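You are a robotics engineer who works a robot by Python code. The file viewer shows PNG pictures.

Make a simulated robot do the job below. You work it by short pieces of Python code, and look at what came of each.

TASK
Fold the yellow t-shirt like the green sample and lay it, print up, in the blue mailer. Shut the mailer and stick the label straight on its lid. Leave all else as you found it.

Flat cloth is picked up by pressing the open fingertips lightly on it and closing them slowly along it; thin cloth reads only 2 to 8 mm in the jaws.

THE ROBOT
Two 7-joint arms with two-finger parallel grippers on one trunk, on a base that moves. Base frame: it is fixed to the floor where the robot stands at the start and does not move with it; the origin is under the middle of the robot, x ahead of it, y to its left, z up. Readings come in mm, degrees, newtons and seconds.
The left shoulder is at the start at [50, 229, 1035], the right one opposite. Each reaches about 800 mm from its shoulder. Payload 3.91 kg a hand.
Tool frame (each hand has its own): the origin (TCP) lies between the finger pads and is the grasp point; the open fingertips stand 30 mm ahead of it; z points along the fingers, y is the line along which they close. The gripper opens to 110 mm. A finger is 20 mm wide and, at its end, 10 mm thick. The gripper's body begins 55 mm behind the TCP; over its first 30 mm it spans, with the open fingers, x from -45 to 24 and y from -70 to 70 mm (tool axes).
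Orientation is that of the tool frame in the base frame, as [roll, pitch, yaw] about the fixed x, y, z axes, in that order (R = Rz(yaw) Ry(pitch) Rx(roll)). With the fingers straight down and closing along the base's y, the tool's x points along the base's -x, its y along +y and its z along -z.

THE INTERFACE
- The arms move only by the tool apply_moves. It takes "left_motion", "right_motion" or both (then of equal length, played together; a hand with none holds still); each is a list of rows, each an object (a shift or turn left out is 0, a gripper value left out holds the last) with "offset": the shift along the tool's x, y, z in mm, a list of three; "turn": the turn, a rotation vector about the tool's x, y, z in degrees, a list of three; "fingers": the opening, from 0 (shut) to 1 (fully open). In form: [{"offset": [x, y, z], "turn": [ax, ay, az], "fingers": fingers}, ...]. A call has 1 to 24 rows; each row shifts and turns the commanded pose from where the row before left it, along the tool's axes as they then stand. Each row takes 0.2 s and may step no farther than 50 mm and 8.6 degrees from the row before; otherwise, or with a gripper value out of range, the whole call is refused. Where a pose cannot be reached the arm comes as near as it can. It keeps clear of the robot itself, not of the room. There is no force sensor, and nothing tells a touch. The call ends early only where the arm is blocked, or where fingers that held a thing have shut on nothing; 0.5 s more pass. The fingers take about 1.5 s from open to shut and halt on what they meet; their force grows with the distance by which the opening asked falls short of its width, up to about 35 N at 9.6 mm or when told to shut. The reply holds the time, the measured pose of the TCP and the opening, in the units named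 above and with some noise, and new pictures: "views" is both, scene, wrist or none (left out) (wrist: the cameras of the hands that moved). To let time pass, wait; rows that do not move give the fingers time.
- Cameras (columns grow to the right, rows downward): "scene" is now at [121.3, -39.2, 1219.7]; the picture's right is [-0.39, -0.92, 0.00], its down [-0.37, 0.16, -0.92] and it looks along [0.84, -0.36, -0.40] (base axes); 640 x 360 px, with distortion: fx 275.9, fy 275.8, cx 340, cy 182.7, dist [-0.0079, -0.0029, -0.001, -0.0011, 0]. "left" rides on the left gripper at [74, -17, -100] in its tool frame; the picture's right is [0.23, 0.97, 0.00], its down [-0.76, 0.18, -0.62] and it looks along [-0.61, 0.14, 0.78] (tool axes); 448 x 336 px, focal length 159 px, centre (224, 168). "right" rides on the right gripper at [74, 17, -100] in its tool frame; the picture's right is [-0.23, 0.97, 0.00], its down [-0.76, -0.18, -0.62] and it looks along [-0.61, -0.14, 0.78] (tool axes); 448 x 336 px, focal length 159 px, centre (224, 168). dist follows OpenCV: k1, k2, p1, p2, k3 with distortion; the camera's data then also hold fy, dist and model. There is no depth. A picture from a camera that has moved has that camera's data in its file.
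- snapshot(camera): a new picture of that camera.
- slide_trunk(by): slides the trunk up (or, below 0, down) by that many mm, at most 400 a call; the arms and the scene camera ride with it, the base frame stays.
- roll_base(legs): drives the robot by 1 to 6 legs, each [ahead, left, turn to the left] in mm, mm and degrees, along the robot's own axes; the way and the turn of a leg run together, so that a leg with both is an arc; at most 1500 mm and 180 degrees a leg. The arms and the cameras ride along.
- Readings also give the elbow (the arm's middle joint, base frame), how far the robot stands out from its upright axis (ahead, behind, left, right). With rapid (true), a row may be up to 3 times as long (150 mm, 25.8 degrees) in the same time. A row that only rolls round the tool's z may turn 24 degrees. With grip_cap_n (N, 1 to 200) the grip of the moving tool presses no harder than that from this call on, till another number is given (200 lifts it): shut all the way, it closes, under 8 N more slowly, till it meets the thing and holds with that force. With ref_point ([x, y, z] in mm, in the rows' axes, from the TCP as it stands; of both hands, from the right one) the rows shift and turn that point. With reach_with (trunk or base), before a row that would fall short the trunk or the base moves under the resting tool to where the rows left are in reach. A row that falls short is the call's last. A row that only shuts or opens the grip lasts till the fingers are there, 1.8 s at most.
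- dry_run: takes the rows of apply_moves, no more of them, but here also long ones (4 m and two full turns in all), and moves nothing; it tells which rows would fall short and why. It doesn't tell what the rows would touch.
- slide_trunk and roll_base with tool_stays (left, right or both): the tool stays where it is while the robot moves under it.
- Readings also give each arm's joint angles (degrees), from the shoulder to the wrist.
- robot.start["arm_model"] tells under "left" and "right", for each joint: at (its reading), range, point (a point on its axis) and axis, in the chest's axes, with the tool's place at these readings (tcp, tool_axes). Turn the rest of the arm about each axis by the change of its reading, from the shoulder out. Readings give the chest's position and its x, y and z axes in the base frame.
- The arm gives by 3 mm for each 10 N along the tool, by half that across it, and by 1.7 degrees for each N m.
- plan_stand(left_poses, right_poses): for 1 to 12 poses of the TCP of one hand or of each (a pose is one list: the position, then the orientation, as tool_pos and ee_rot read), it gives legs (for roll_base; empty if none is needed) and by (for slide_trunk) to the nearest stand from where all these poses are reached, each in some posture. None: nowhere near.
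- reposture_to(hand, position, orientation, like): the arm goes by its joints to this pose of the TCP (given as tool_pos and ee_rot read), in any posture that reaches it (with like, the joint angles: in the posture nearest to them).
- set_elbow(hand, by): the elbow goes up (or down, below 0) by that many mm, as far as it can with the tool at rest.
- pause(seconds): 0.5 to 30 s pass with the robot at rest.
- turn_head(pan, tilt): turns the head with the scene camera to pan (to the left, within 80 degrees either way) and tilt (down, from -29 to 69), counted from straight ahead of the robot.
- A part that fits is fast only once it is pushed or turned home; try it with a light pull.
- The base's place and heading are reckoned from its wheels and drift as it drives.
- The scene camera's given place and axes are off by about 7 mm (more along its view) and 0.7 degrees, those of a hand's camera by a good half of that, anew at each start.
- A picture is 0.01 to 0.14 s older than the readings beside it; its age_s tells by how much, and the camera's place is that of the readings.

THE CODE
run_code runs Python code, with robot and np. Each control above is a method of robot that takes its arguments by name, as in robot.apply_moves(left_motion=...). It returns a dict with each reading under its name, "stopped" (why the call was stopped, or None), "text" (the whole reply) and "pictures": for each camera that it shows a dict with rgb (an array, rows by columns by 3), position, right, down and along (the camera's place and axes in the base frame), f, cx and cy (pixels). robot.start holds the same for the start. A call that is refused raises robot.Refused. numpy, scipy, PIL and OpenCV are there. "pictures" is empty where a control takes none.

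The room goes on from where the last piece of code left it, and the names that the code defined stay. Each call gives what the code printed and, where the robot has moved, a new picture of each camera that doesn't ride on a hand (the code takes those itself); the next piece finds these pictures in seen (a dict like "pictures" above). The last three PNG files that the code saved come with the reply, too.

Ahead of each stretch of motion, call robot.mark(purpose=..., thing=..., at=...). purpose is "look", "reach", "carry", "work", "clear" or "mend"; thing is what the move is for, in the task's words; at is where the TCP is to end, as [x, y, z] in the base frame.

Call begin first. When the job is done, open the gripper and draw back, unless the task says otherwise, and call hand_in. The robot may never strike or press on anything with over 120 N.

Request:
begin()

```text
The code runs in /workdir/runs/start0.
time: 0.0
left_tool_pos: [468.4, -19.0, 951.9]
left_ee_rot: [179.8, -0.3, -179.8]
left_width: 109.9
left_joint angles: [102.8, 8.4, -87.9, 78.1, -78.2, 96.7, -109.2]
left_elbow: [352.1, 255.0, 1104.1]
right_tool_pos: [377.8, -434.1, 1009.4]
right_ee_rot: [180.0, 0.2, -179.6]
right_width: 109.9
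right_joint angles: [-7.6, 115.2, 18.2, 100.7, 116.4, -94.0, 17.1]
right_elbow: [87.0, -506.9, 1169.0]
trunk travel left (down, up): [-255.0, 248.0]
robot x, y, heading: [-0.7, 1.5, -0.2]
stands out: [510.0, 300.0, 310.0, 580.0]
chest position: [0.0, -0.1, 1034.7]
chest axes: [[1.0, 0.0, 0.0], [0.0, 1.0, 0.0], [0.0, 0.0, 1.0]]
head pan, tilt: [-23.1, 23.6]
at 0 s; pictures: scene
```

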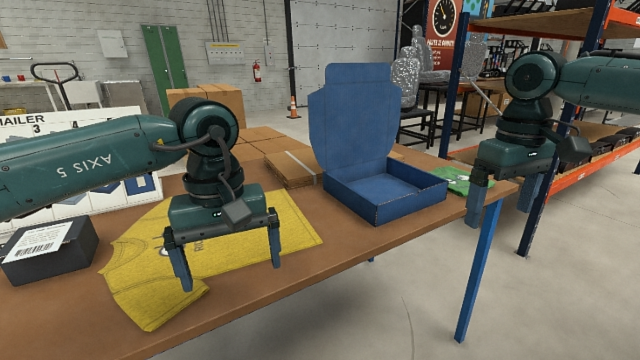

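```python
import numpy as np, cv2, json, os
from PIL import Image
print(robot.start.keys())
for k,v in robot.start.items():
    if k not in('pictures',): print(k, v)
for k,v in robot.start['pictures'].items():
    print(k,{a:(b if a!='rgb' else b.shape) for a,b in v.items()})
im=robot.start['pictures']['scene']['rgb']
Image.fromarray(im).resize((1920,1080),Image.LANCZOS).save('s0.png')
print([m for m in dir(robot) if not m.startswith('_')])
```

```text
dict_keys(['stopped', 'text', 'time', 'left_tool_pos', 'left_ee_rot', 'left_width', 'left_joint angles', 'left_elbow', 'right_tool_pos', 'right_ee_rot', 'right_width', 'right_joint angles', 'right_elbow', 'trunk travel left (down, up)', 'robot x, y, heading', 'stands out', 'chest position', 'chest axes', 'head pan, tilt', 'pictures', 'arm_model'])
stopped None
text time: 0.0
left_tool_pos: [468.4, -19.0, 951.9]
left_ee_rot: [179.8, -0.3, -179.8]
left_width: 109.9
left_joint angles: [102.8, 8.4, -87.9, 78.1, -78.2, 96.7, -109.2]
left_elbow: [352.1, 255.0, 1104.1]
right_tool_pos: [377.8, -434.1, 1009.4]
right_ee_rot: [180.0, 0.2, -179.6]
right_width: 109.9
right_joint angles: [-7.6, 115.2, 18.2, 100.7, 116.4, -94.0, 17.1]
right_elbow: [87.0, -506.9, 1169.0]
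trunk travel left (down, up): [-255.0, 248.0]
robot x, y, heading: [-0.7, 1.5, -0.2]
stands out: [510.0, 300.0, 310.0, 580.0]
chest position: [0.0, -0.1, 1034.7]
chest axes: [[1.0, 0.0, 0.0], [0.0, 1.0, 0.0], [0.0, 0.0, 1.0]]
head pan, tilt: [-23.1, 23.6]
time 0.0
left_tool_pos [468.4, -19.0, 951.9]
left_ee_rot [179.8, -0.3, -179.8]
left_width 109.9
left_joint angles [102.8, 8.4, -87.9, 78.1, -78.2, 96.7, -109.2]
left_elbow [352.1, 255.0, 1104.1]
right_tool_pos [377.8, -434.1, 1009.4]
right_ee_rot [180.0, 0.2, -179.6]
right_width 109.9
right_joint angles [-7.6, 115.2, 18.2, 100.7, 116.4, -94.0, 17.1]
right_elbow [87.0, -506.9, 1169.0]
trunk travel left (down, up) [-255.0, 248.0]
robot x, y, heading [-0.7, 1.5, -0.2]
stands out [510.0, 300.0, 310.0, 580.0]
chest position [0.0, -0.1, 1034.7]
chest axes [[1.0, 0.0, 0.0], [0.0, 1.0, 0.0], [0.0, 0.0, 1.0]]
head pan, tilt [-23.1, 23.6]
arm_model {'left': {'at': [102.84, 8.4, -87.91, 78.12, -78.17, 96.72, -109.22], 'range': [[-66.0, 170.0], [-23.0, 147.0], [-147.0, 147.0], [2.0, 144.0], [-164.0, 164.0], [-115.0, 115.0], [-172.0, 172.0]], 'point': [[50.0, 164.6, 0.0], [50.0, 229.0, 0.0], [139.7, 242.6, 20.4], [351.7, 254.5, 69.5], [401.7, 171.5, 84.2], [469.0, -19.8, 107.0], [468.8, -19.5, 52.0]], 'axis': [[0.0, -1.0, 0.0], [-0.2222, 0.0, 0.975], [-0.9645, -0.1461, -0.2198], [0.2272, -0.036, -0.9732], [-0.3299, 0.9374, -0.1117], [0.9434, 0.3317, -0.0028], [0.0044, -0.0042, 1.0]], 'slides': [False, False, False, False, False, False, False], 'tcp': [468.2, -19.0, -83.0], 'tool_axes': [[-1.0, -0.0026, 0.0044], [-0.0026, 1.0, 0.0042], [-0.0044, 0.0042, -1.0]]}, 'right': {'at': [-7.61, 115.24, 18.19, 100.74, 116.39, -94.0, 17.09], 'range': [[-66.0, 170.0], [-23.0, 147.0], [-147.0, 147.0], [2.0, 144.0], [-164.0, 164.0], [-115.0, 115.0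], [-172.0, 172.0]], 'point': [[50.0, -164.6, 0.0], [50.0, -229.0, 0.0], [55.3, -313.1, 39.3], [87.1, -506.7, 134.1], [183.2, -495.3, 150.0], [377.2, -434.2, 164.8], [377.4, -434.2, 109.8]], 'axis': [[0.0, -1.0, 0.0], [-0.9912, 0.0, 0.1324], [0.0565, -0.9045, 0.4227], [-0.1957, 0.4051, 0.8931], [0.9514, 0.2994, 0.0726], [0.3002, -0.9539, 0.0008], [0.0029, 0.0, -1.0]], 'slides': [False, False, False, False, False, False, False], 'tcp': [377.8, -434.2, -25.2], 'tool_axes': [[-1.0, -0.0066, -0.0029], [-0.0066, 1.0, 0.0], [0.0029, 0.0, -1.0]]}}
scene {'position': array([ 121.3,  -39.2, 1219.7]), 'right': array([-0.3928, -0.9196,  0.    ]), 'down': array([-0.3684,  0.1574, -0.9162]), 'along': array([ 0.8426, -0.3599, -0.4006]), 'f': 275.9, 'cx': 340.0, 'cy': 182.7, 'fy': 275.8, 'dist': array([-0.0079, -0.0029, -0.001 , -0.0011,  0.    ]), 'model': 'radial', 'age_s': 0.037, 'rgb': (360, 640, 3)}
right {'position': array([ 304.9, -417.2, 1109.6]), 'right': array([0.2202, 0.9754, 0.0019]), 'down': array([ 0.7606, -0.173 ,  0.6257]), 'along': array([ 0.6106, -0.1364, -0.7801]), 'f': 159.4, 'cx': 224.0, 'cy': 168.0, 'age_s': 0.041, 'rgb': (336, 448, 3)}
left {'position': array([ 394.7,  -36.6, 1053.2]), 'right': array([-0.2302,  0.9731,  0.0061]), 'down': array([0.7635, 0.1767, 0.6213]), 'along': array([ 0.6035,  0.1477, -0.7836]), 'f': 159.4, 'cx': 224.0, 'cy': 168.0, 'age_s': 0.043, 'rgb': (336, 448, 3)}
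['Refused', 'start']
at 0 s; pictures: s0.png
```

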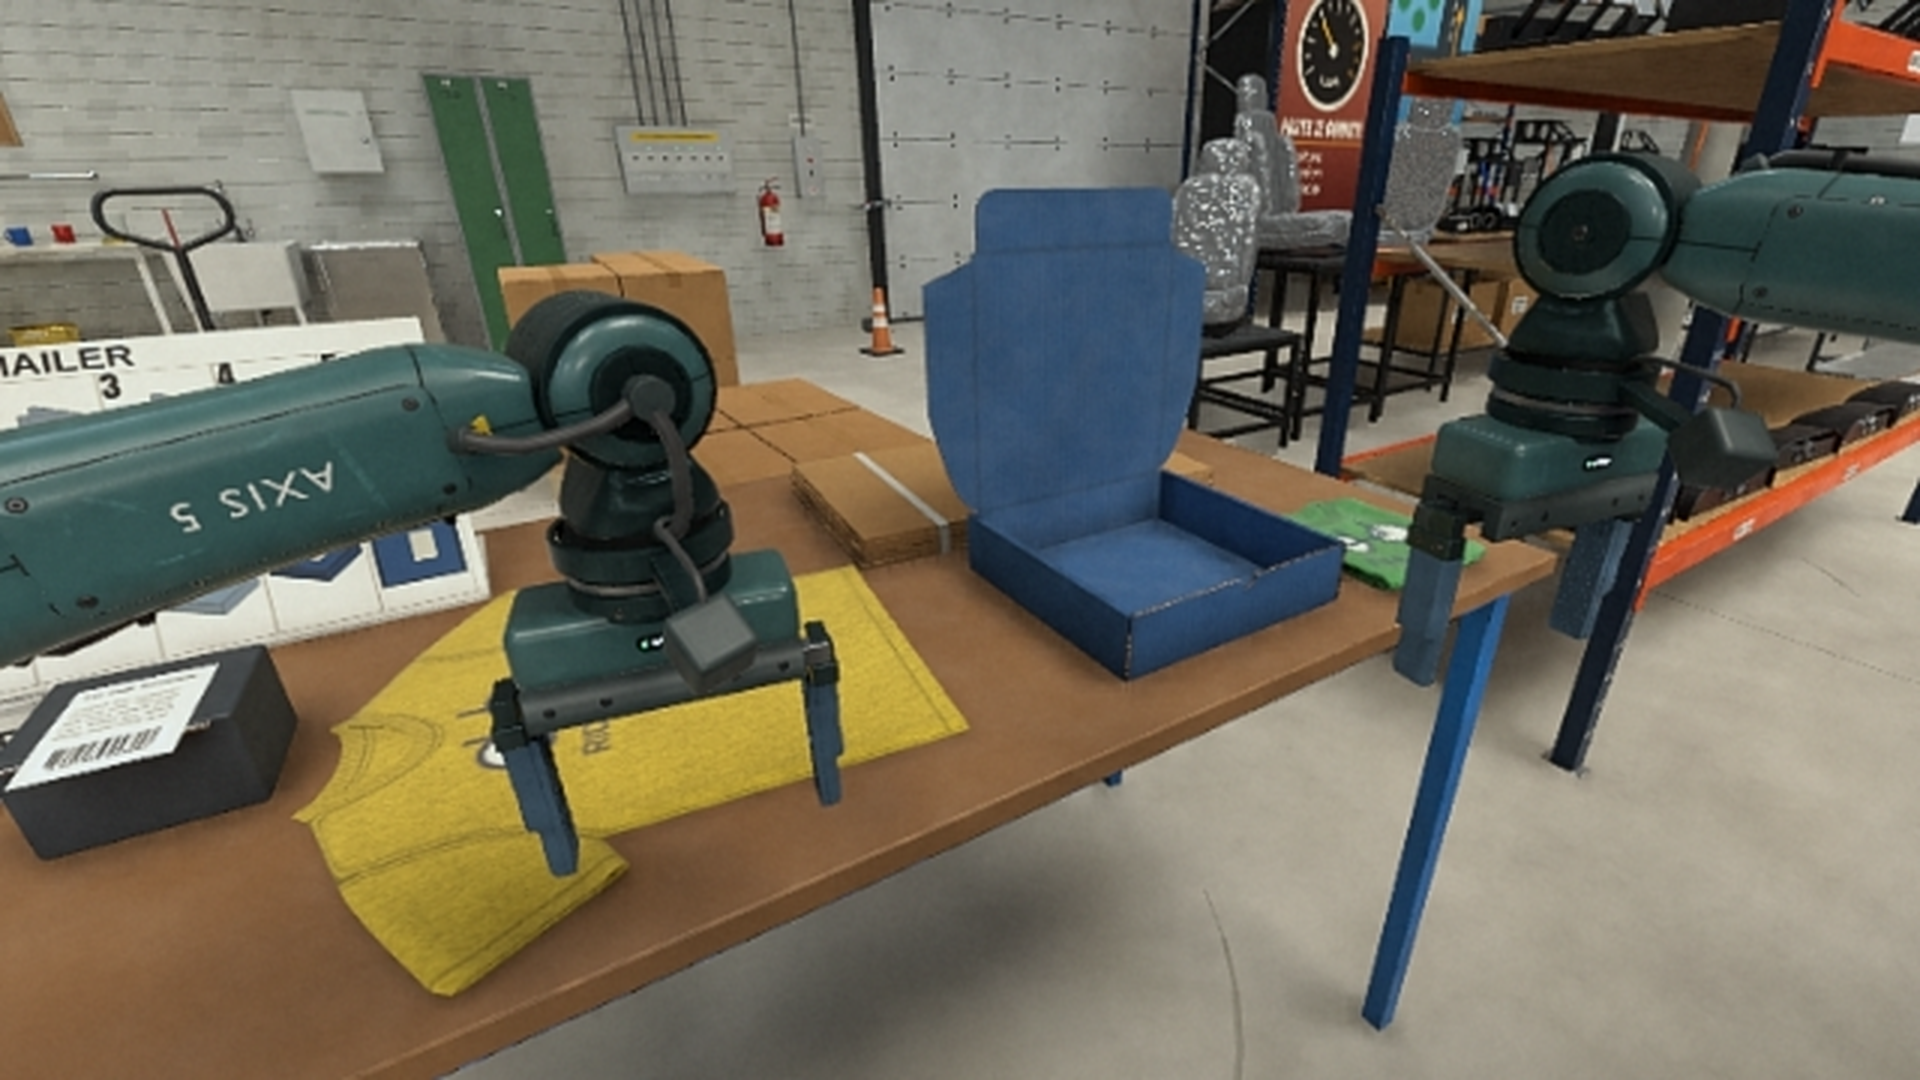

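```python
for k in ('left','right'):
    im=robot.start['pictures'][k]['rgb']
    Image.fromarray(im).resize((1344,1008),Image.LANCZOS).save(f's0_{k}.png')
```

```text
at 0 s; pictures: s0_left.png, s0_right.png
```

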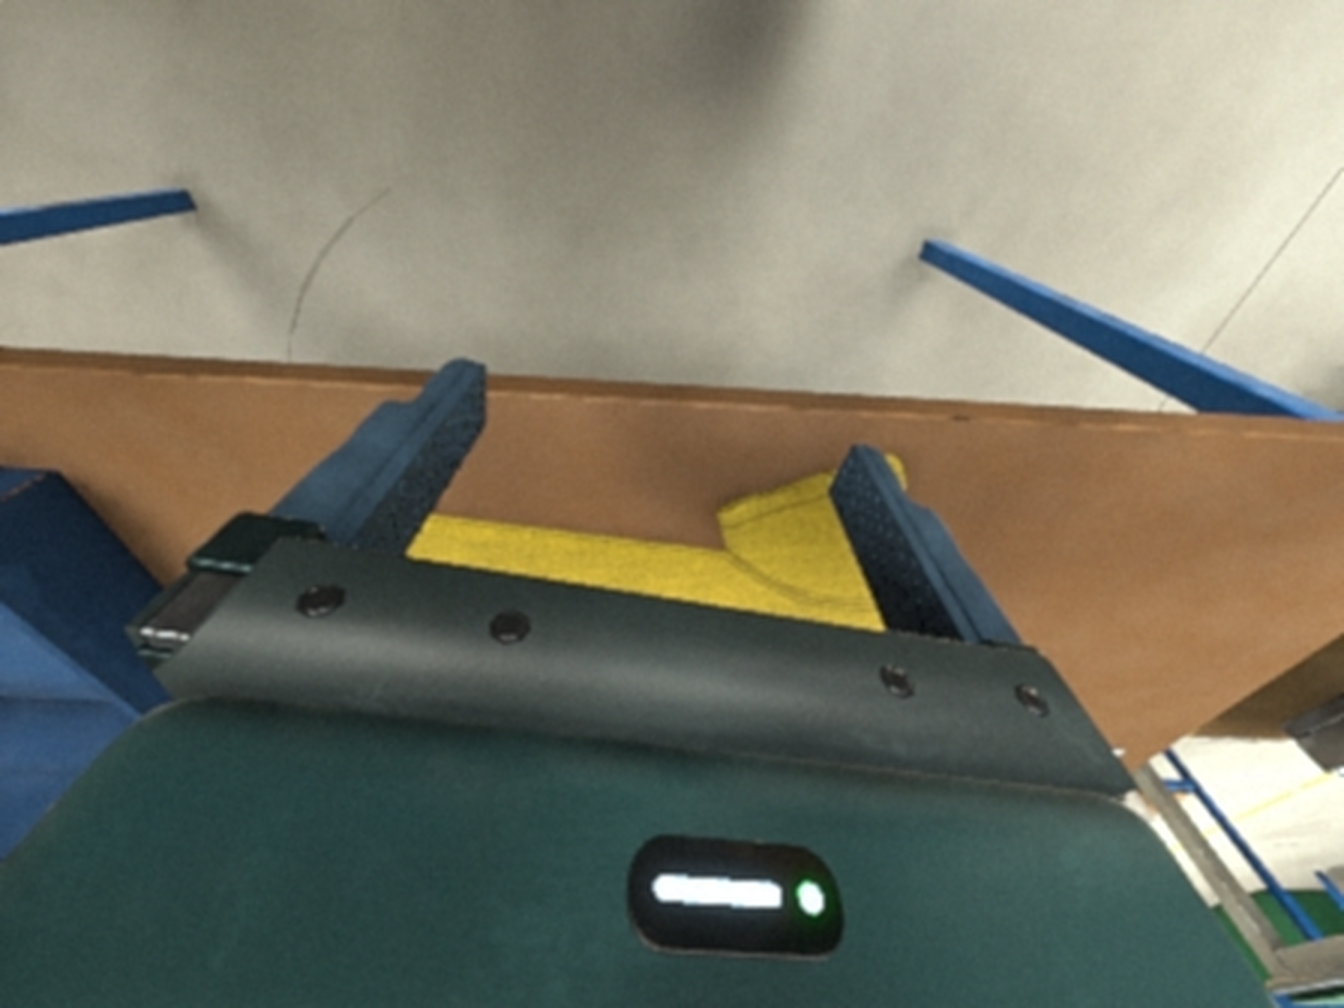

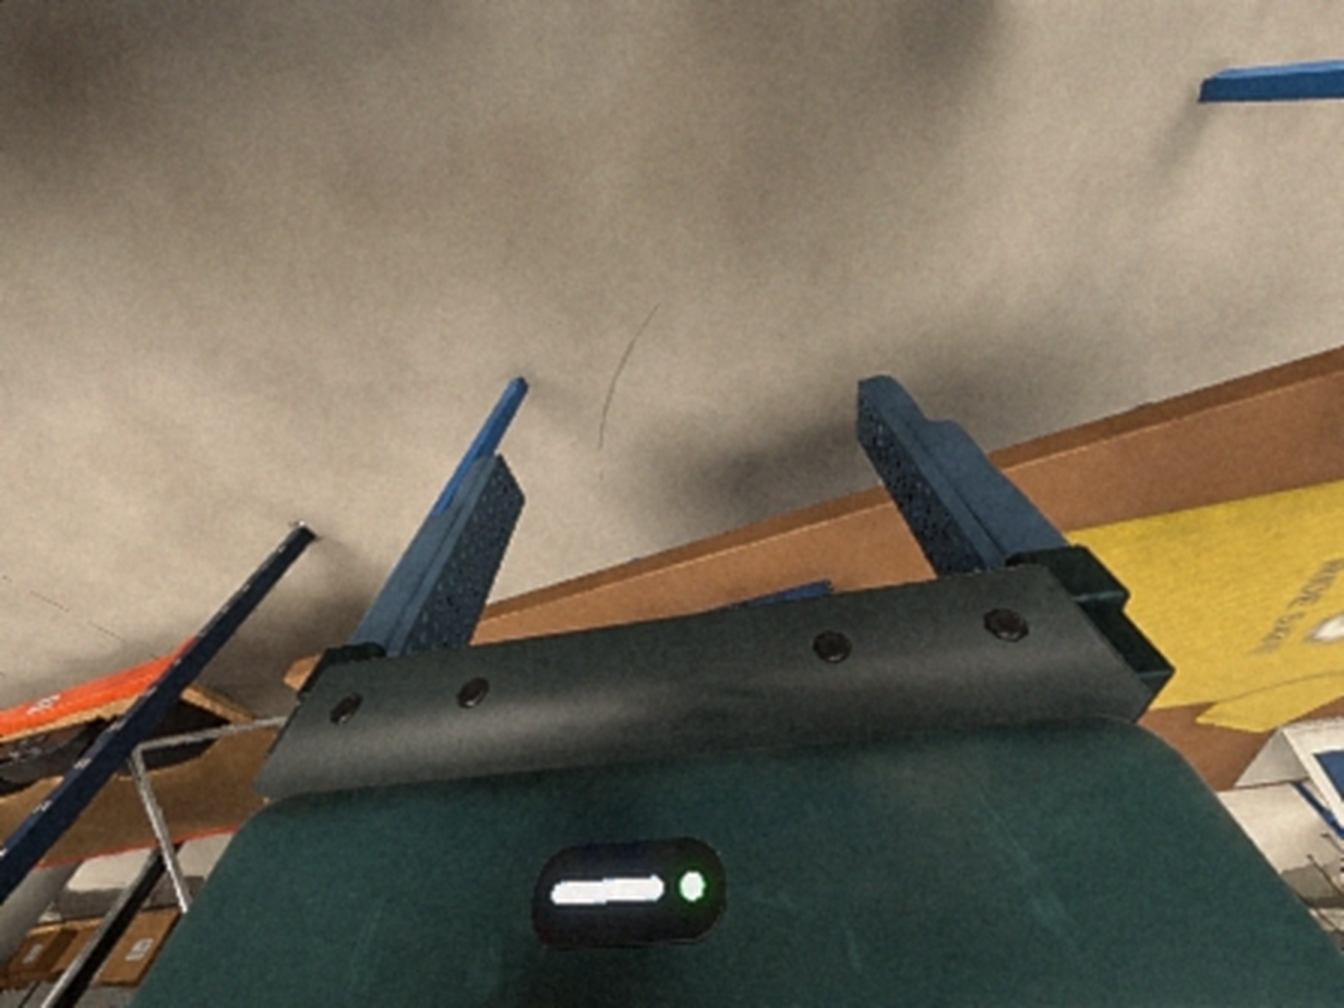

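```python
from scipy.spatial.transform import Rotation as Rot
def cam_R(c): return np.array([c['right'],c['down'],c['along']],float)
def Kd(c):
    K=np.array([[c['f'],0,c['cx']],[0,c.get('fy',c['f']),c['cy']],[0,0,1]],float)
    return K, np.array(c.get('dist',np.zeros(5)),float)
def ray(c,u,v):
    K,d=Kd(c)
    p=cv2.undistortPoints(np.array([[[u,v]]],float),K,d)[0,0]
    r=cam_R(c).T@np.array([p[0],p[1],1]); return np.array(c['position'],float), r/np.linalg.norm(r)
def onz(c,u,v,z):
    o,r=ray(c,u,v); return o+r*(z-o[2])/r[2]
def proj(c,P):
    P=np.atleast_2d(np.array(P,float)); K,d=Kd(c)
    X=(P-np.array(c['position']))@cam_R(c).T
    uv,_=cv2.projectPoints(X.reshape(-1,1,3),np.zeros(3),np.zeros(3),K,d)
    return uv.reshape(-1,2)
def tri(obs):
    A=np.zeros((3,3));b=np.zeros(3);rs=[]
    for c,u,v in obs:
        o,r=ray(c,u,v);M=np.eye(3)-np.outer(r,r);A+=M;b+=M@o;rs.append((o,M))
    p=np.linalg.solve(A,b)
    return p,[round(float(np.linalg.norm(M@(p-o))),1) for o,M in rs]
def crop(c,box,s,name,grid=True):
    im=c['rgb'] if isinstance(c,dict) else c
    x0,y0,x1,y1=box
    big=cv2.resize(im[y0:y1,x0:x1],None,fx=s,fy=s,interpolation=cv2.INTER_CUBIC)
    if grid:
        big=big.copy()
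        st=10 if (x1-x0)<=200 else 20 if (x1-x0)<=450 else 40
        for x in range((x0+st-1)//st*st,x1,st):
            X=int((x-x0+.5)*s); cv2.line(big,(X,0),(X,8),(255,0,0),1); cv2.putText(big,str(x),(X-12,20),0,0.38,(255,0,0),1,cv2.LINE_AA)
        for y in range((y0+st-1)//st*st,y1,st):
            Y=int((y-y0+.5)*s); cv2.line(big,(0,Y),(8,Y),(255,0,0),1); cv2.putText(big,str(y),(10,Y+4),0,0.38,(255,0,0),1,cv2.LINE_AA)
    Image.fromarray(big).save(name)
np.set_printoptions(precision=1,suppress=True)
S0=robot.start['pictures']['scene'];L0=robot.start['pictures']['left'];R0=robot.start['pictures']['right']
f=lambda x:(x+.5)/3-.5
print('sleeve corner',tri([(S0,f(629),f(866)),(L0,f(720),f(514))]))
print('sleeve corner2',tri([(S0,f(447),f(996)),(L0,f(897),f(456))]))
print('leg foot',tri([(S0,f(1380),f(1028)),(L0,f(193),f(200)),(R0,f(522),f(379))]))
print('mailer corner',tri([(S0,f(1128),f(679)),(L0,f(57),f(472)),(R0,f(829),f(582))]))
for z in (730,750,770,800):
    print(z,[onz(S0,f(u),f(v),z)[:2] for u,v in [(330,1078),(1000,775),(1555,552),(1185,430),(968,728),(855,567),(447,996),(295,818),(1128,679),(1337,600),(970,570)]])
```

```text
sleeve corner (array([543.4,  25.5, 861. ]), [0.7, 0.7])
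sleeve corner2 (array([499.7, 111.1, 844.9]), [3.0, 3.0])
leg foot (array([ 703. , -883.4,   11.2]), [18.0, 15.2, 3.3])
mailer corner (array([ 636.3, -354.6,  827.9]), [9.5, 10.5, 2.0])
730 [array([581.8, 215.9]), array([ 686.8, -260. ]), array([  831.5, -1197.6]), array([ 1611.7, -1068.8]), array([ 765.7, -257.5]), array([1185.1, -239.7]), array([619.7, 160.9]), array([867.1, 312.6]), array([ 781.2, -447.6]), array([ 838.3, -791.3]), array([1112.3, -385. ])]
750 [array([563. , 205.5]), array([ 663.7, -251. ]), array([  802.5, -1150.2]), array([ 1550.8, -1026.8]), array([ 739.3, -248.6]), array([1141.6, -231.5]), array([599.4, 152.7]), array([836.6, 298.2]), array([ 754.2, -430.9]), array([ 809. , -760.5]), array([1071.8, -370.9])]
770 [array([544.2, 195.1]), array([ 640.6, -242. ]), array([  773.5, -1102.9]), array([1489.9, -984.7]), array([ 713. , -239.7]), array([1098.2, -223.3]), array([579. , 144.5]), array([806.2, 283.9]), array([ 727.3, -414.2]), array([ 779.7, -729.8]), array([1031.3, -356.8])]
800 [array([516. , 179.4]), array([ 605.9, -228.4]), array([  730., -1032.]), array([1398.6, -921.7]), array([ 673.5, -226.3]), array([1033., -211.]), array([548.5, 132.3]), array([760.5, 262.3]), array([ 686.8, -389.2]), array([ 735.8, -683.8]), array([ 970.6, -335.6])]
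at 0 s; pictures: none, as the robot has not moved
```

```python
from scipy.spatial.transform import Slerp
ST={'r':robot.start}
def upd(r):
    ST['r']=r; return r
def pose(h):
    r=ST['r']; return np.array(r[h+'_tool_pos'],float), Rot.from_euler('xyz',r[h+'_ee_rot'],degrees=True)
def rows_from(p0,R0,ps,Rs,fs=None):
    rows=[];p=np.array(p0,float);R=R0
    for i,(q,Q) in enumerate(zip(ps,Rs)):
        row={'offset':[float(x) for x in R.inv().apply(q-p)],'turn':[float(x) for x in (R.inv()*Q).as_rotvec(degrees=True)]}
        if fs is not None and fs[i] is not None: row['fingers']=float(np.clip(fs[i],0,1))
        rows.append(row);p=np.array(q,float);R=Q
    return rows
def brief(r):
    print('t',r['time'],'stopped',r['stopped'])
    for h in('left','right'):
        print(' ',h,r[h+'_tool_pos'],r[h+'_ee_rot'],'w',r[h+'_width'],'q',r[h+'_joint angles'],'elb',r[h+'_elbow'])
    print('  base',r['robot x, y, heading'],'chest',r['chest position'],'head',r['head pan, tilt'],'out',r['stands out'])
p0,R0_=pose('left')
tgt=np.array([380,420,1010.])
n=12
s=(1-np.cos(np.linspace(0,np.pi,n+1)[1:]))/2*0.5+np.linspace(0,1,n+1)[1:]*0.5
ps=[p0+(tgt-p0)*t+np.array([0,0,15])*np.sin(np.pi*t) for t in s]
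rows=rows_from(p0,R0_,ps,[R0_]*n)
print(robot.dry_run(left_motion=rows)['text'])
```

```text
every row is in reach
at 0 s; pictures: scene
```

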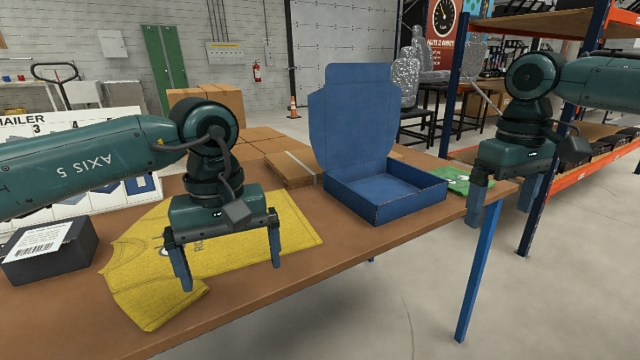

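```python
robot.mark(purpose='look',thing='yellow t-shirt and the mailer card',at=[380,420,1190])
r=upd(robot.apply_moves(left_motion=rows)); brief(r)
r=upd(robot.slide_trunk(by=180)); brief(r)
r=upd(robot.turn_head(pan=5,tilt=35)); brief(r)
S1=r['pictures']['scene']
crop(S1,(0,0,640,360),3,'a.png')
```

```text
t 2.9 stopped None
  left [379.4, 420.4, 1010.3] [179.9, -0.2, -179.9] w 109.9 q [110.9, 77.2, -83.3, 101.9, -79.2, 115.5, -152.5] elb [132.0, 526.9, 1068.7]
  right [377.8, -434.1, 1009.4] [180.0, 0.2, -179.6] w 109.9 q [-7.6, 115.2, 18.2, 100.8, 116.4, -94.0, 17.1] elb [87.0, -506.9, 1169.0]
  base [-0.7, 1.5, -0.2] chest [0.0, -0.1, 1035.0] head [-23.1, 23.6] out [420.0, 300.0, 590.0, 580.0]
t 5.6 stopped None
  left [379.8, 420.1, 1189.9] [179.8, -0.2, -179.9] w 109.9 q [114.7, 77.1, -87.7, 101.8, -78.6, 114.8, -152.6] elb [130.1, 526.9, 1252.1]
  right [377.7, -434.2, 1188.8] [180.0, 0.1, -179.6] w 109.9 q [-7.6, 115.2, 18.2, 100.7, 116.4, -94.1, 17.1] elb [86.9, -506.9, 1348.1]
  base [-0.7, 1.5, -0.2] chest [0.1, -0.1, 1213.8] head [-23.1, 23.6] out [420.0, 300.0, 590.0, 580.0]
t 7.0 stopped None
  left [379.7, 420.1, 1190.0] [179.8, -0.2, -179.9] w 109.9 q [114.7, 77.1, -87.6, 101.8, -78.6, 114.8, -152.6] elb [130.1, 526.9, 1252.1]
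  right [377.8, -434.1, 1189.3] [180.0, 0.2, -179.6] w 109.9 q [-7.6, 115.3, 18.2, 100.7, 116.4, -94.1, 17.1] elb [86.9, -506.9, 1348.1]
  base [-0.7, 1.5, -0.2] chest [0.0, -0.1, 1213.8] head [5.0, 35.0] out [420.0, 300.0, 590.0, 580.0]
at 7 s; pictures: scene, a.png
```

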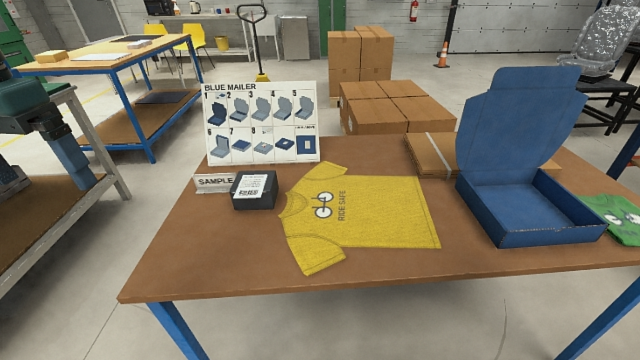

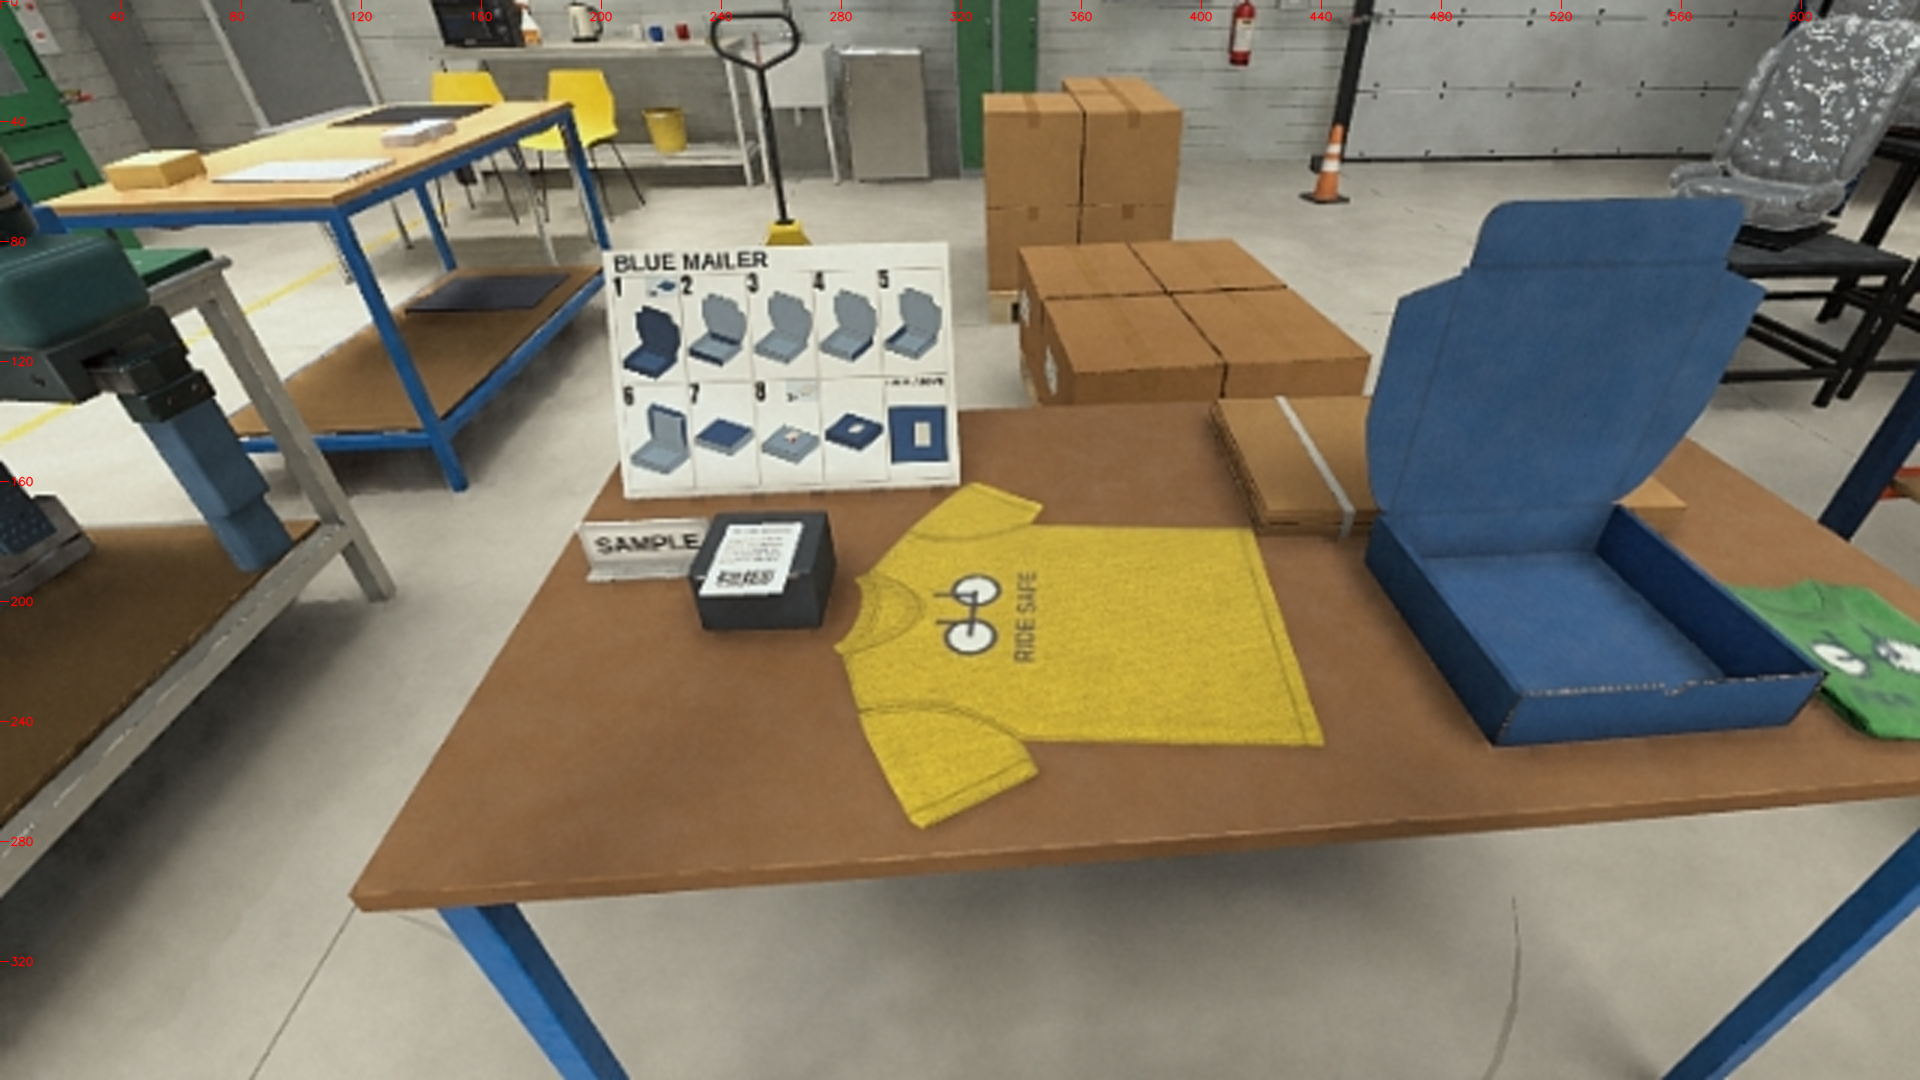

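```python
def snap(cam='scene',n=1):
    ims=[];c=None
    for i in range(n):
        r=robot.snapshot(camera=cam); c=r['pictures'][cam]; ims.append(c['rgb'].astype(np.float32))
    c=dict(c); c['rgb']=np.clip(np.mean(ims,0)+.5,0,255).astype(np.uint8); return c
S1=snap('scene',8)
crop(S1,(195,75,330,170),12,'a.png',grid=False)
crop(S1,(185,150,330,280),9,'b.png')
print(robot.snapshot(camera='scene')['text'])
```

```text
taken
at 7 s; pictures: a.png, b.png
```

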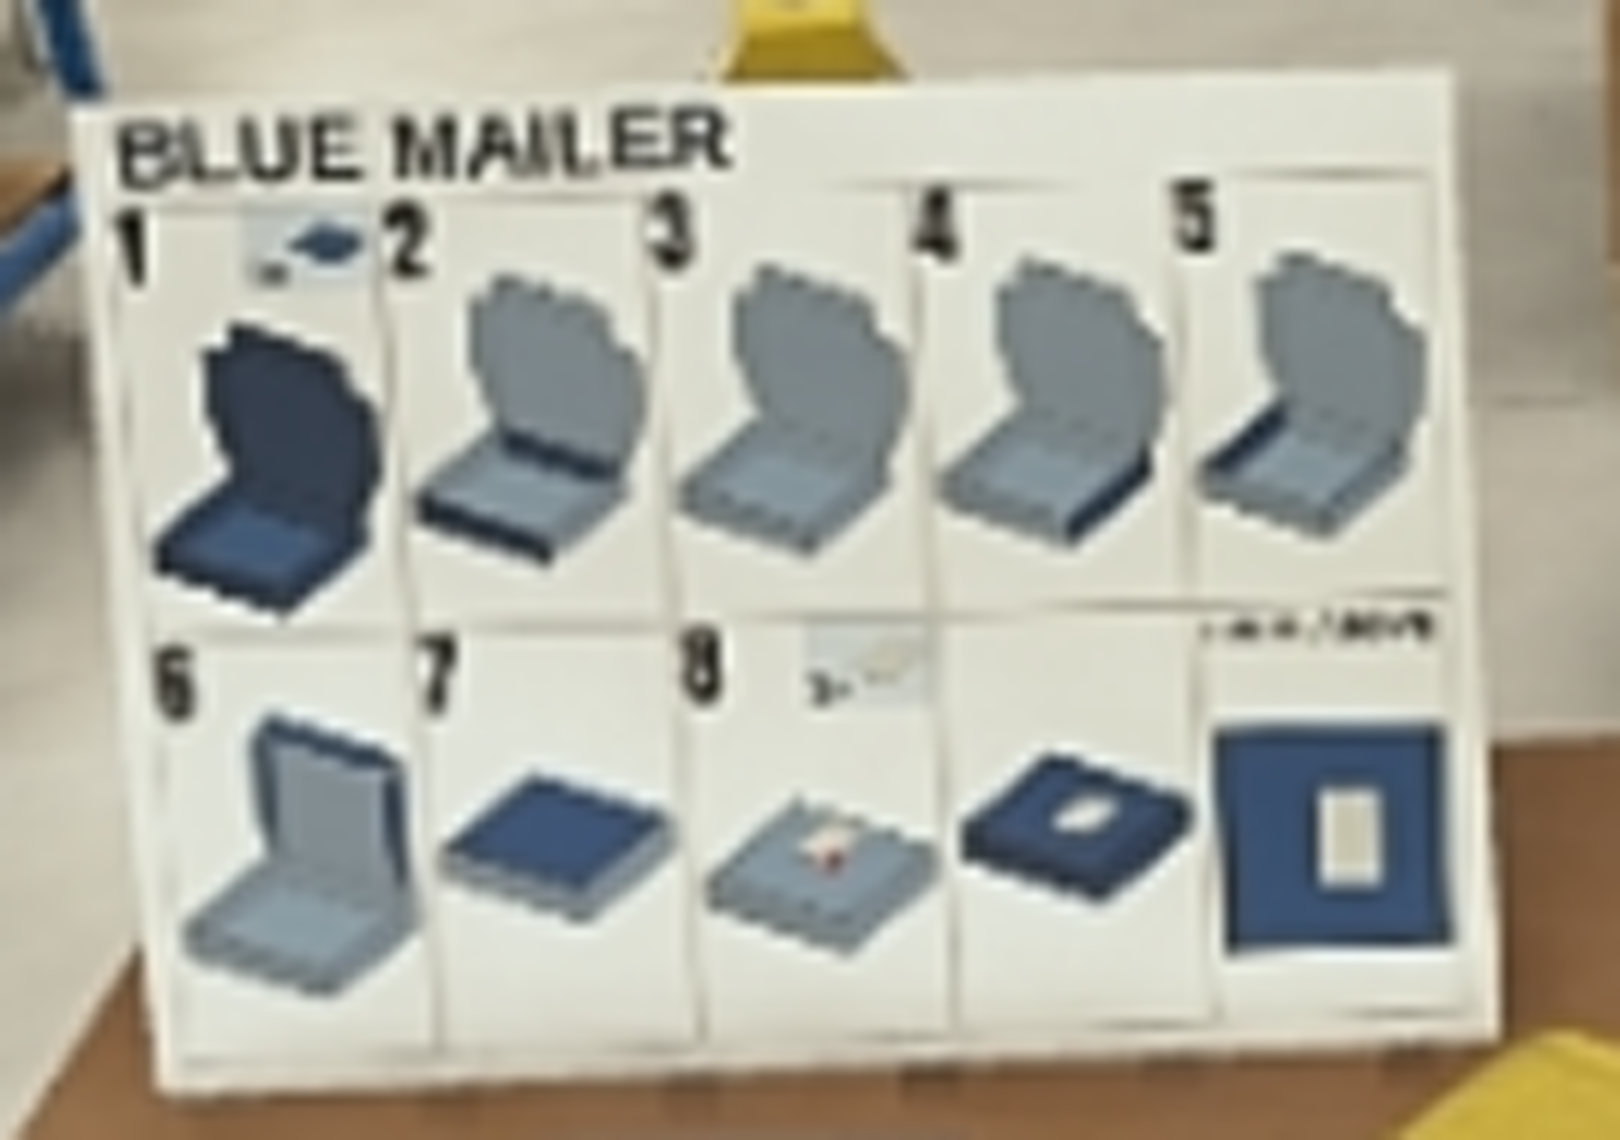

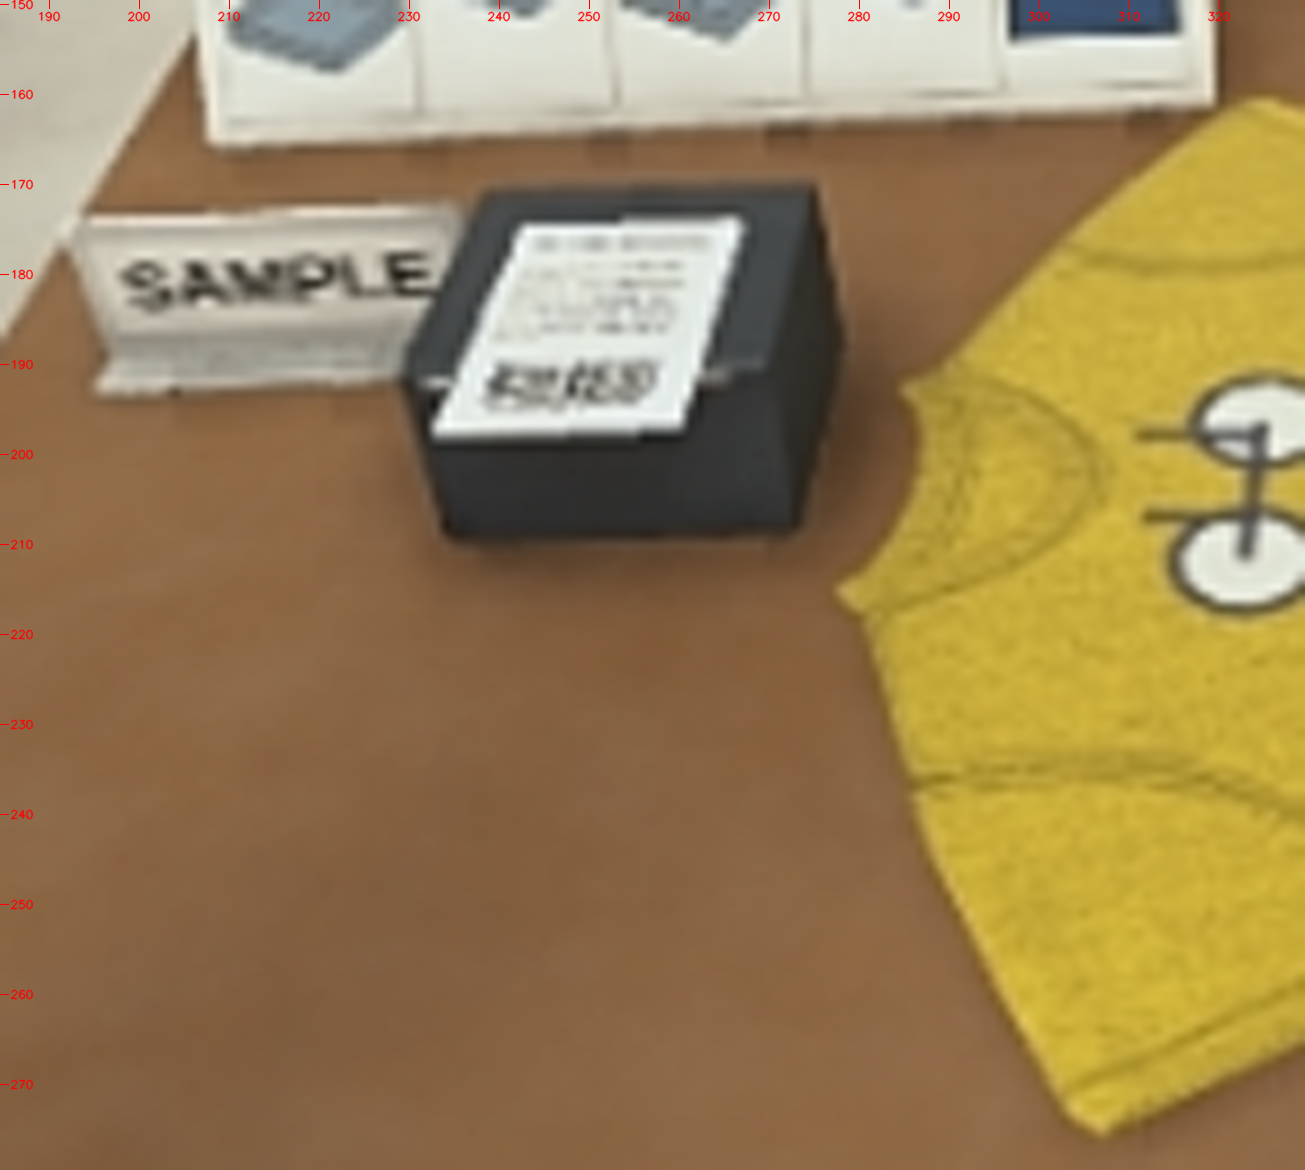

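```python
robot.mark(purpose='look',thing='green sample and blue mailer',at=[378,-434,1189])
r=upd(robot.turn_head(pan=-35,tilt=35)); 
S2=snap('scene',6)
crop(S2,(0,0,640,360),3,'a.png')
```

```text
at 8 s; pictures: scene, a.png
```

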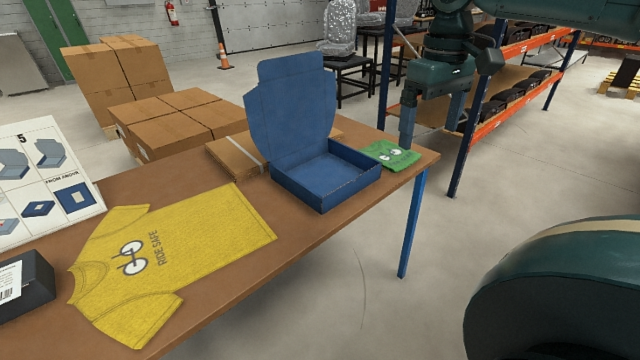

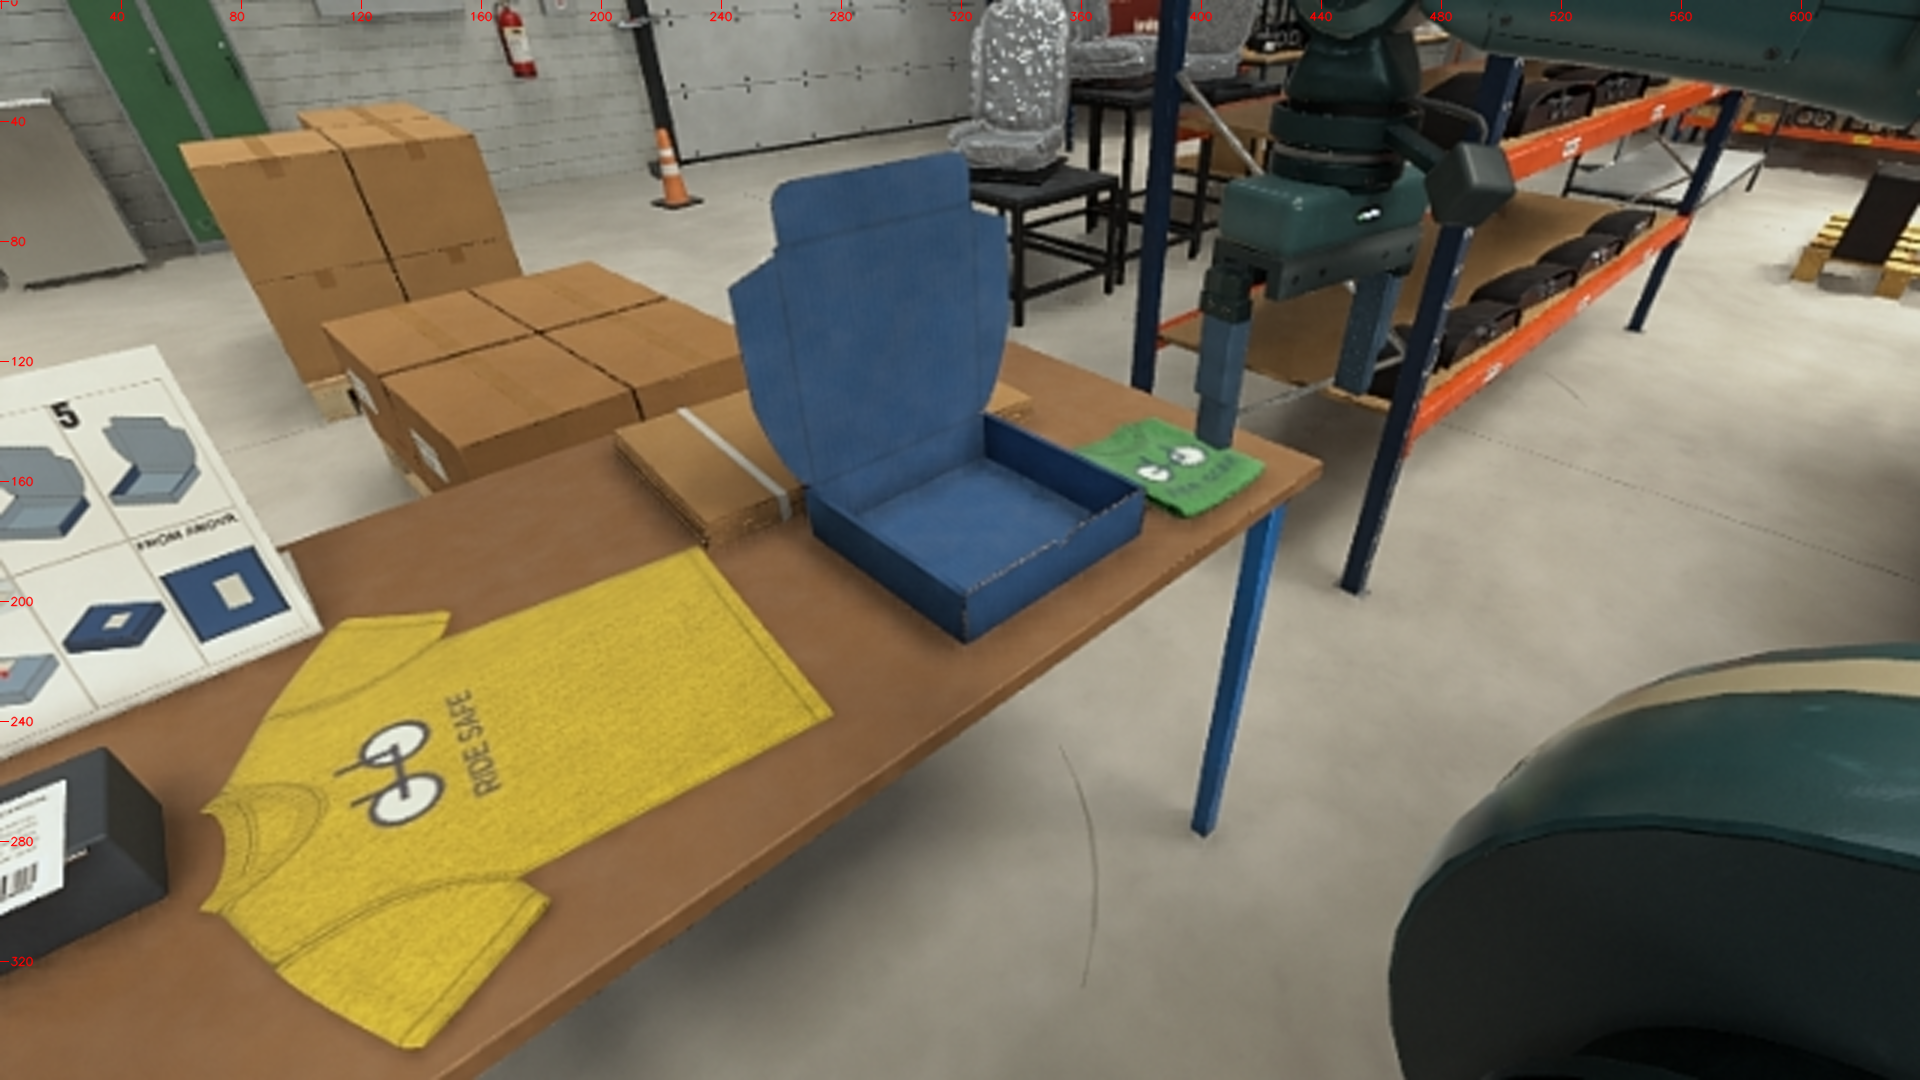

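```python
pts={'hem near':[(S0,968,728),(S1,1324,745),(S2,833,714)],
'hem far':[(S0,855,567),(S1,1254,529),(S2,700,546)],
'slv near a':[(S0,447,996),(S1,922,828),(S2,415,1050)],
'slv near b':[(S0,629,866),(S1,1039,772),(S2,551,900)],
'collar near':[(S0,293,818),(S1,834,648),(S2,200,909)],
'collar far':[(S0,330,729),(S1,855,579),(S2,203,810)],
'box FL bot':[(S0,1128,679),(S1,1496,746),(S2,966,643)],
'box FL top':[(S0,1131,616),(S1,1524,693),(S2,966,596)],
'box FR top':[(S0,1343,543),(S1,1826,674),(S2,1145,491)],
'box FR bot':[(S0,1337,600),(S1,1787,724),(S2,1141,533)],
'box BL top':[(S0,970,514),(S1,1378,514),(S2,808,488)],
'box BL bot':[(S0,970,570),(S1,1366,561),(S2,812,531)],
'box BR top':[(S0,1163,470),(S1,1618,505),(S2,986,413)],
'lid L':[(S0,975,256),(S1,1469,268),(S2,778,252)],
'lid R':[(S0,1173,246),(S1,1733,247),(S2,970,203)],
'wing L':[(S0,923,286),(S1,1398,299),(S2,728,289)],
'wing R':[(S0,1206,265),(S1,1765,289),(S2,1005,216)],
'table FR':[(S0,1557,552),(S2,1324,463)],
}
for k,o in pts.items():
    p,e=tri([(c,f(u),f(v)) for c,u,v in o]); print(k,p,e)
print(S0['position'],S1['position'],S2['position'])
```

```text
hem near [ 638.2 -215.   825.4] [1.2, 2.6, 2.7]
hem far [ 978.5 -201.2  824.3] [0.8, 1.6, 2.2]
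slv near a [522.3 120.9 825.4] [0.9, 0.8, 1.6]
slv near b [589.4  32.1 821.3] [1.4, 1.9, 3.1]
collar near [728.4 247.4 820.4] [1.3, 2.7, 3.9]
collar far [836.1 252.4 824.3] [1.5, 3.6, 5.0]
box FL bot [ 646.6 -363.5  829. ] [1.1, 3.1, 2.0]
box FL top [ 646.8 -364.9  890.5] [1.3, 1.5, 2.7]
box FR top [ 682.4 -624.2  899.1] [1.2, 1.6, 2.3]
box FR bot [ 695.9 -639.8  827. ] [1.6, 3.5, 1.9]
box BL top [ 920.2 -319.8  890.5] [1.5, 4.2, 4.0]
box BL bot [ 942.3 -326.5  813.8] [0.7, 2.5, 2.5]
box BR top [ 953.4 -586.7  897.1] [1.1, 3.4, 3.1]
lid L [ 907.  -328.  1159.2] [0.9, 1.9, 2.7]
lid R [ 987.9 -599.7 1158.8] [1.5, 6.7, 5.9]
wing L [ 897.8 -271.2 1134.5] [0.9, 2.5, 2.0]
wing R [ 957.9 -626.9 1138.1] [0.8, 2.7, 2.4]
table FR [ 672.1 -944.   838.3] [1.4, 1.4]
[ 121.3  -39.2 1219.7] [ 123.7    8.3 1379.4] [ 106.9  -54.3 1379.4]
at 8 s; pictures: none, as the robot has not moved
```

```python
def ortho(c,xr,yr,z,s=2.0,name=None,grid=50,T=None):
    # image: up = +x, left = +y ; T: optional map from local to base
    xs=np.arange(xr[1],xr[0],-1/s); ys=np.arange(yr[1],yr[0],-1/s)
    X,Y=np.meshgrid(xs,ys,indexing='ij'); P=np.stack([X,Y,np.full_like(X,z)],-1).reshape(-1,3)
    if T is not None: P=T(P)
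    Xc=(P-np.array(c['position']))@cam_R(c).T
    K,d=Kd(c); zc=np.maximum(Xc[:,2],1e-3); a=Xc[:,0]/zc;b=Xc[:,1]/zc;r2=a*a+b*b
    rad=1+d[0]*r2+d[1]*r2*r2
    u=K[0,0]*(a*rad+2*d[2]*a*b+d[3]*(r2+2*a*a))+K[0,2]; v=K[1,1]*(b*rad+d[2]*(r2+2*b*b)+2*d[3]*a*b)+K[1,2]
    bad=(Xc[:,2]<1)|(r2>4); u[bad]=-10
    im=cv2.remap(c['rgb'],u.reshape(X.shape).astype(np.float32),v.reshape(X.shape).astype(np.float32),cv2.INTER_CUBIC)
    raw=im.copy()
    if grid:
        ov=im.copy()
        for x in range(int(np.ceil(xr[0]/grid))*grid,int(xr[1])+1,grid):
            yy=int((xr[1]-x)*s); cv2.line(ov,(0,yy),(im.shape[1],yy),(255,255,255),1)
        for y in range(int(np.ceil(yr[0]/grid))*grid,int(yr[1])+1,grid):
            xx=int((yr[1]-y)*s); cv2.line(ov,(xx,0),(xx,im.shape[0]),(255,255,255),1)
        im=cv2.addWeighted(im,.75,ov,.25,0)
        for x in range(int(np.ceil(xr[0]/grid))*grid,int(xr[1])+1,grid):
            yy=int((xr[1]-x)*s); cv2.putText(im,str(x),(2,yy-2),0,0.45,(0,255,255),1,cv2.LINE_AA)
        for y in range(int(np.ceil(yr[0]/grid))*grid,int(yr[1])+1,grid):
            xx=int((yr[1]-y)*s); cv2.putText(im,str(y),(xx+2,12),0,0.45,(0,255,255),1,cv2.LINE_AA)
    if name: Image.fromarray(im).save(name)
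    return raw
ortho(S1,(380,1300),(-500,650),825,1.4,'a.png');
ortho(S2,(600,1050),(-1000,-550),833,2.5,'b.png');
crop(S2,(345,125,445,185),14,'c.png')
```

```text
at 8 s; pictures: a.png, b.png, c.png
```

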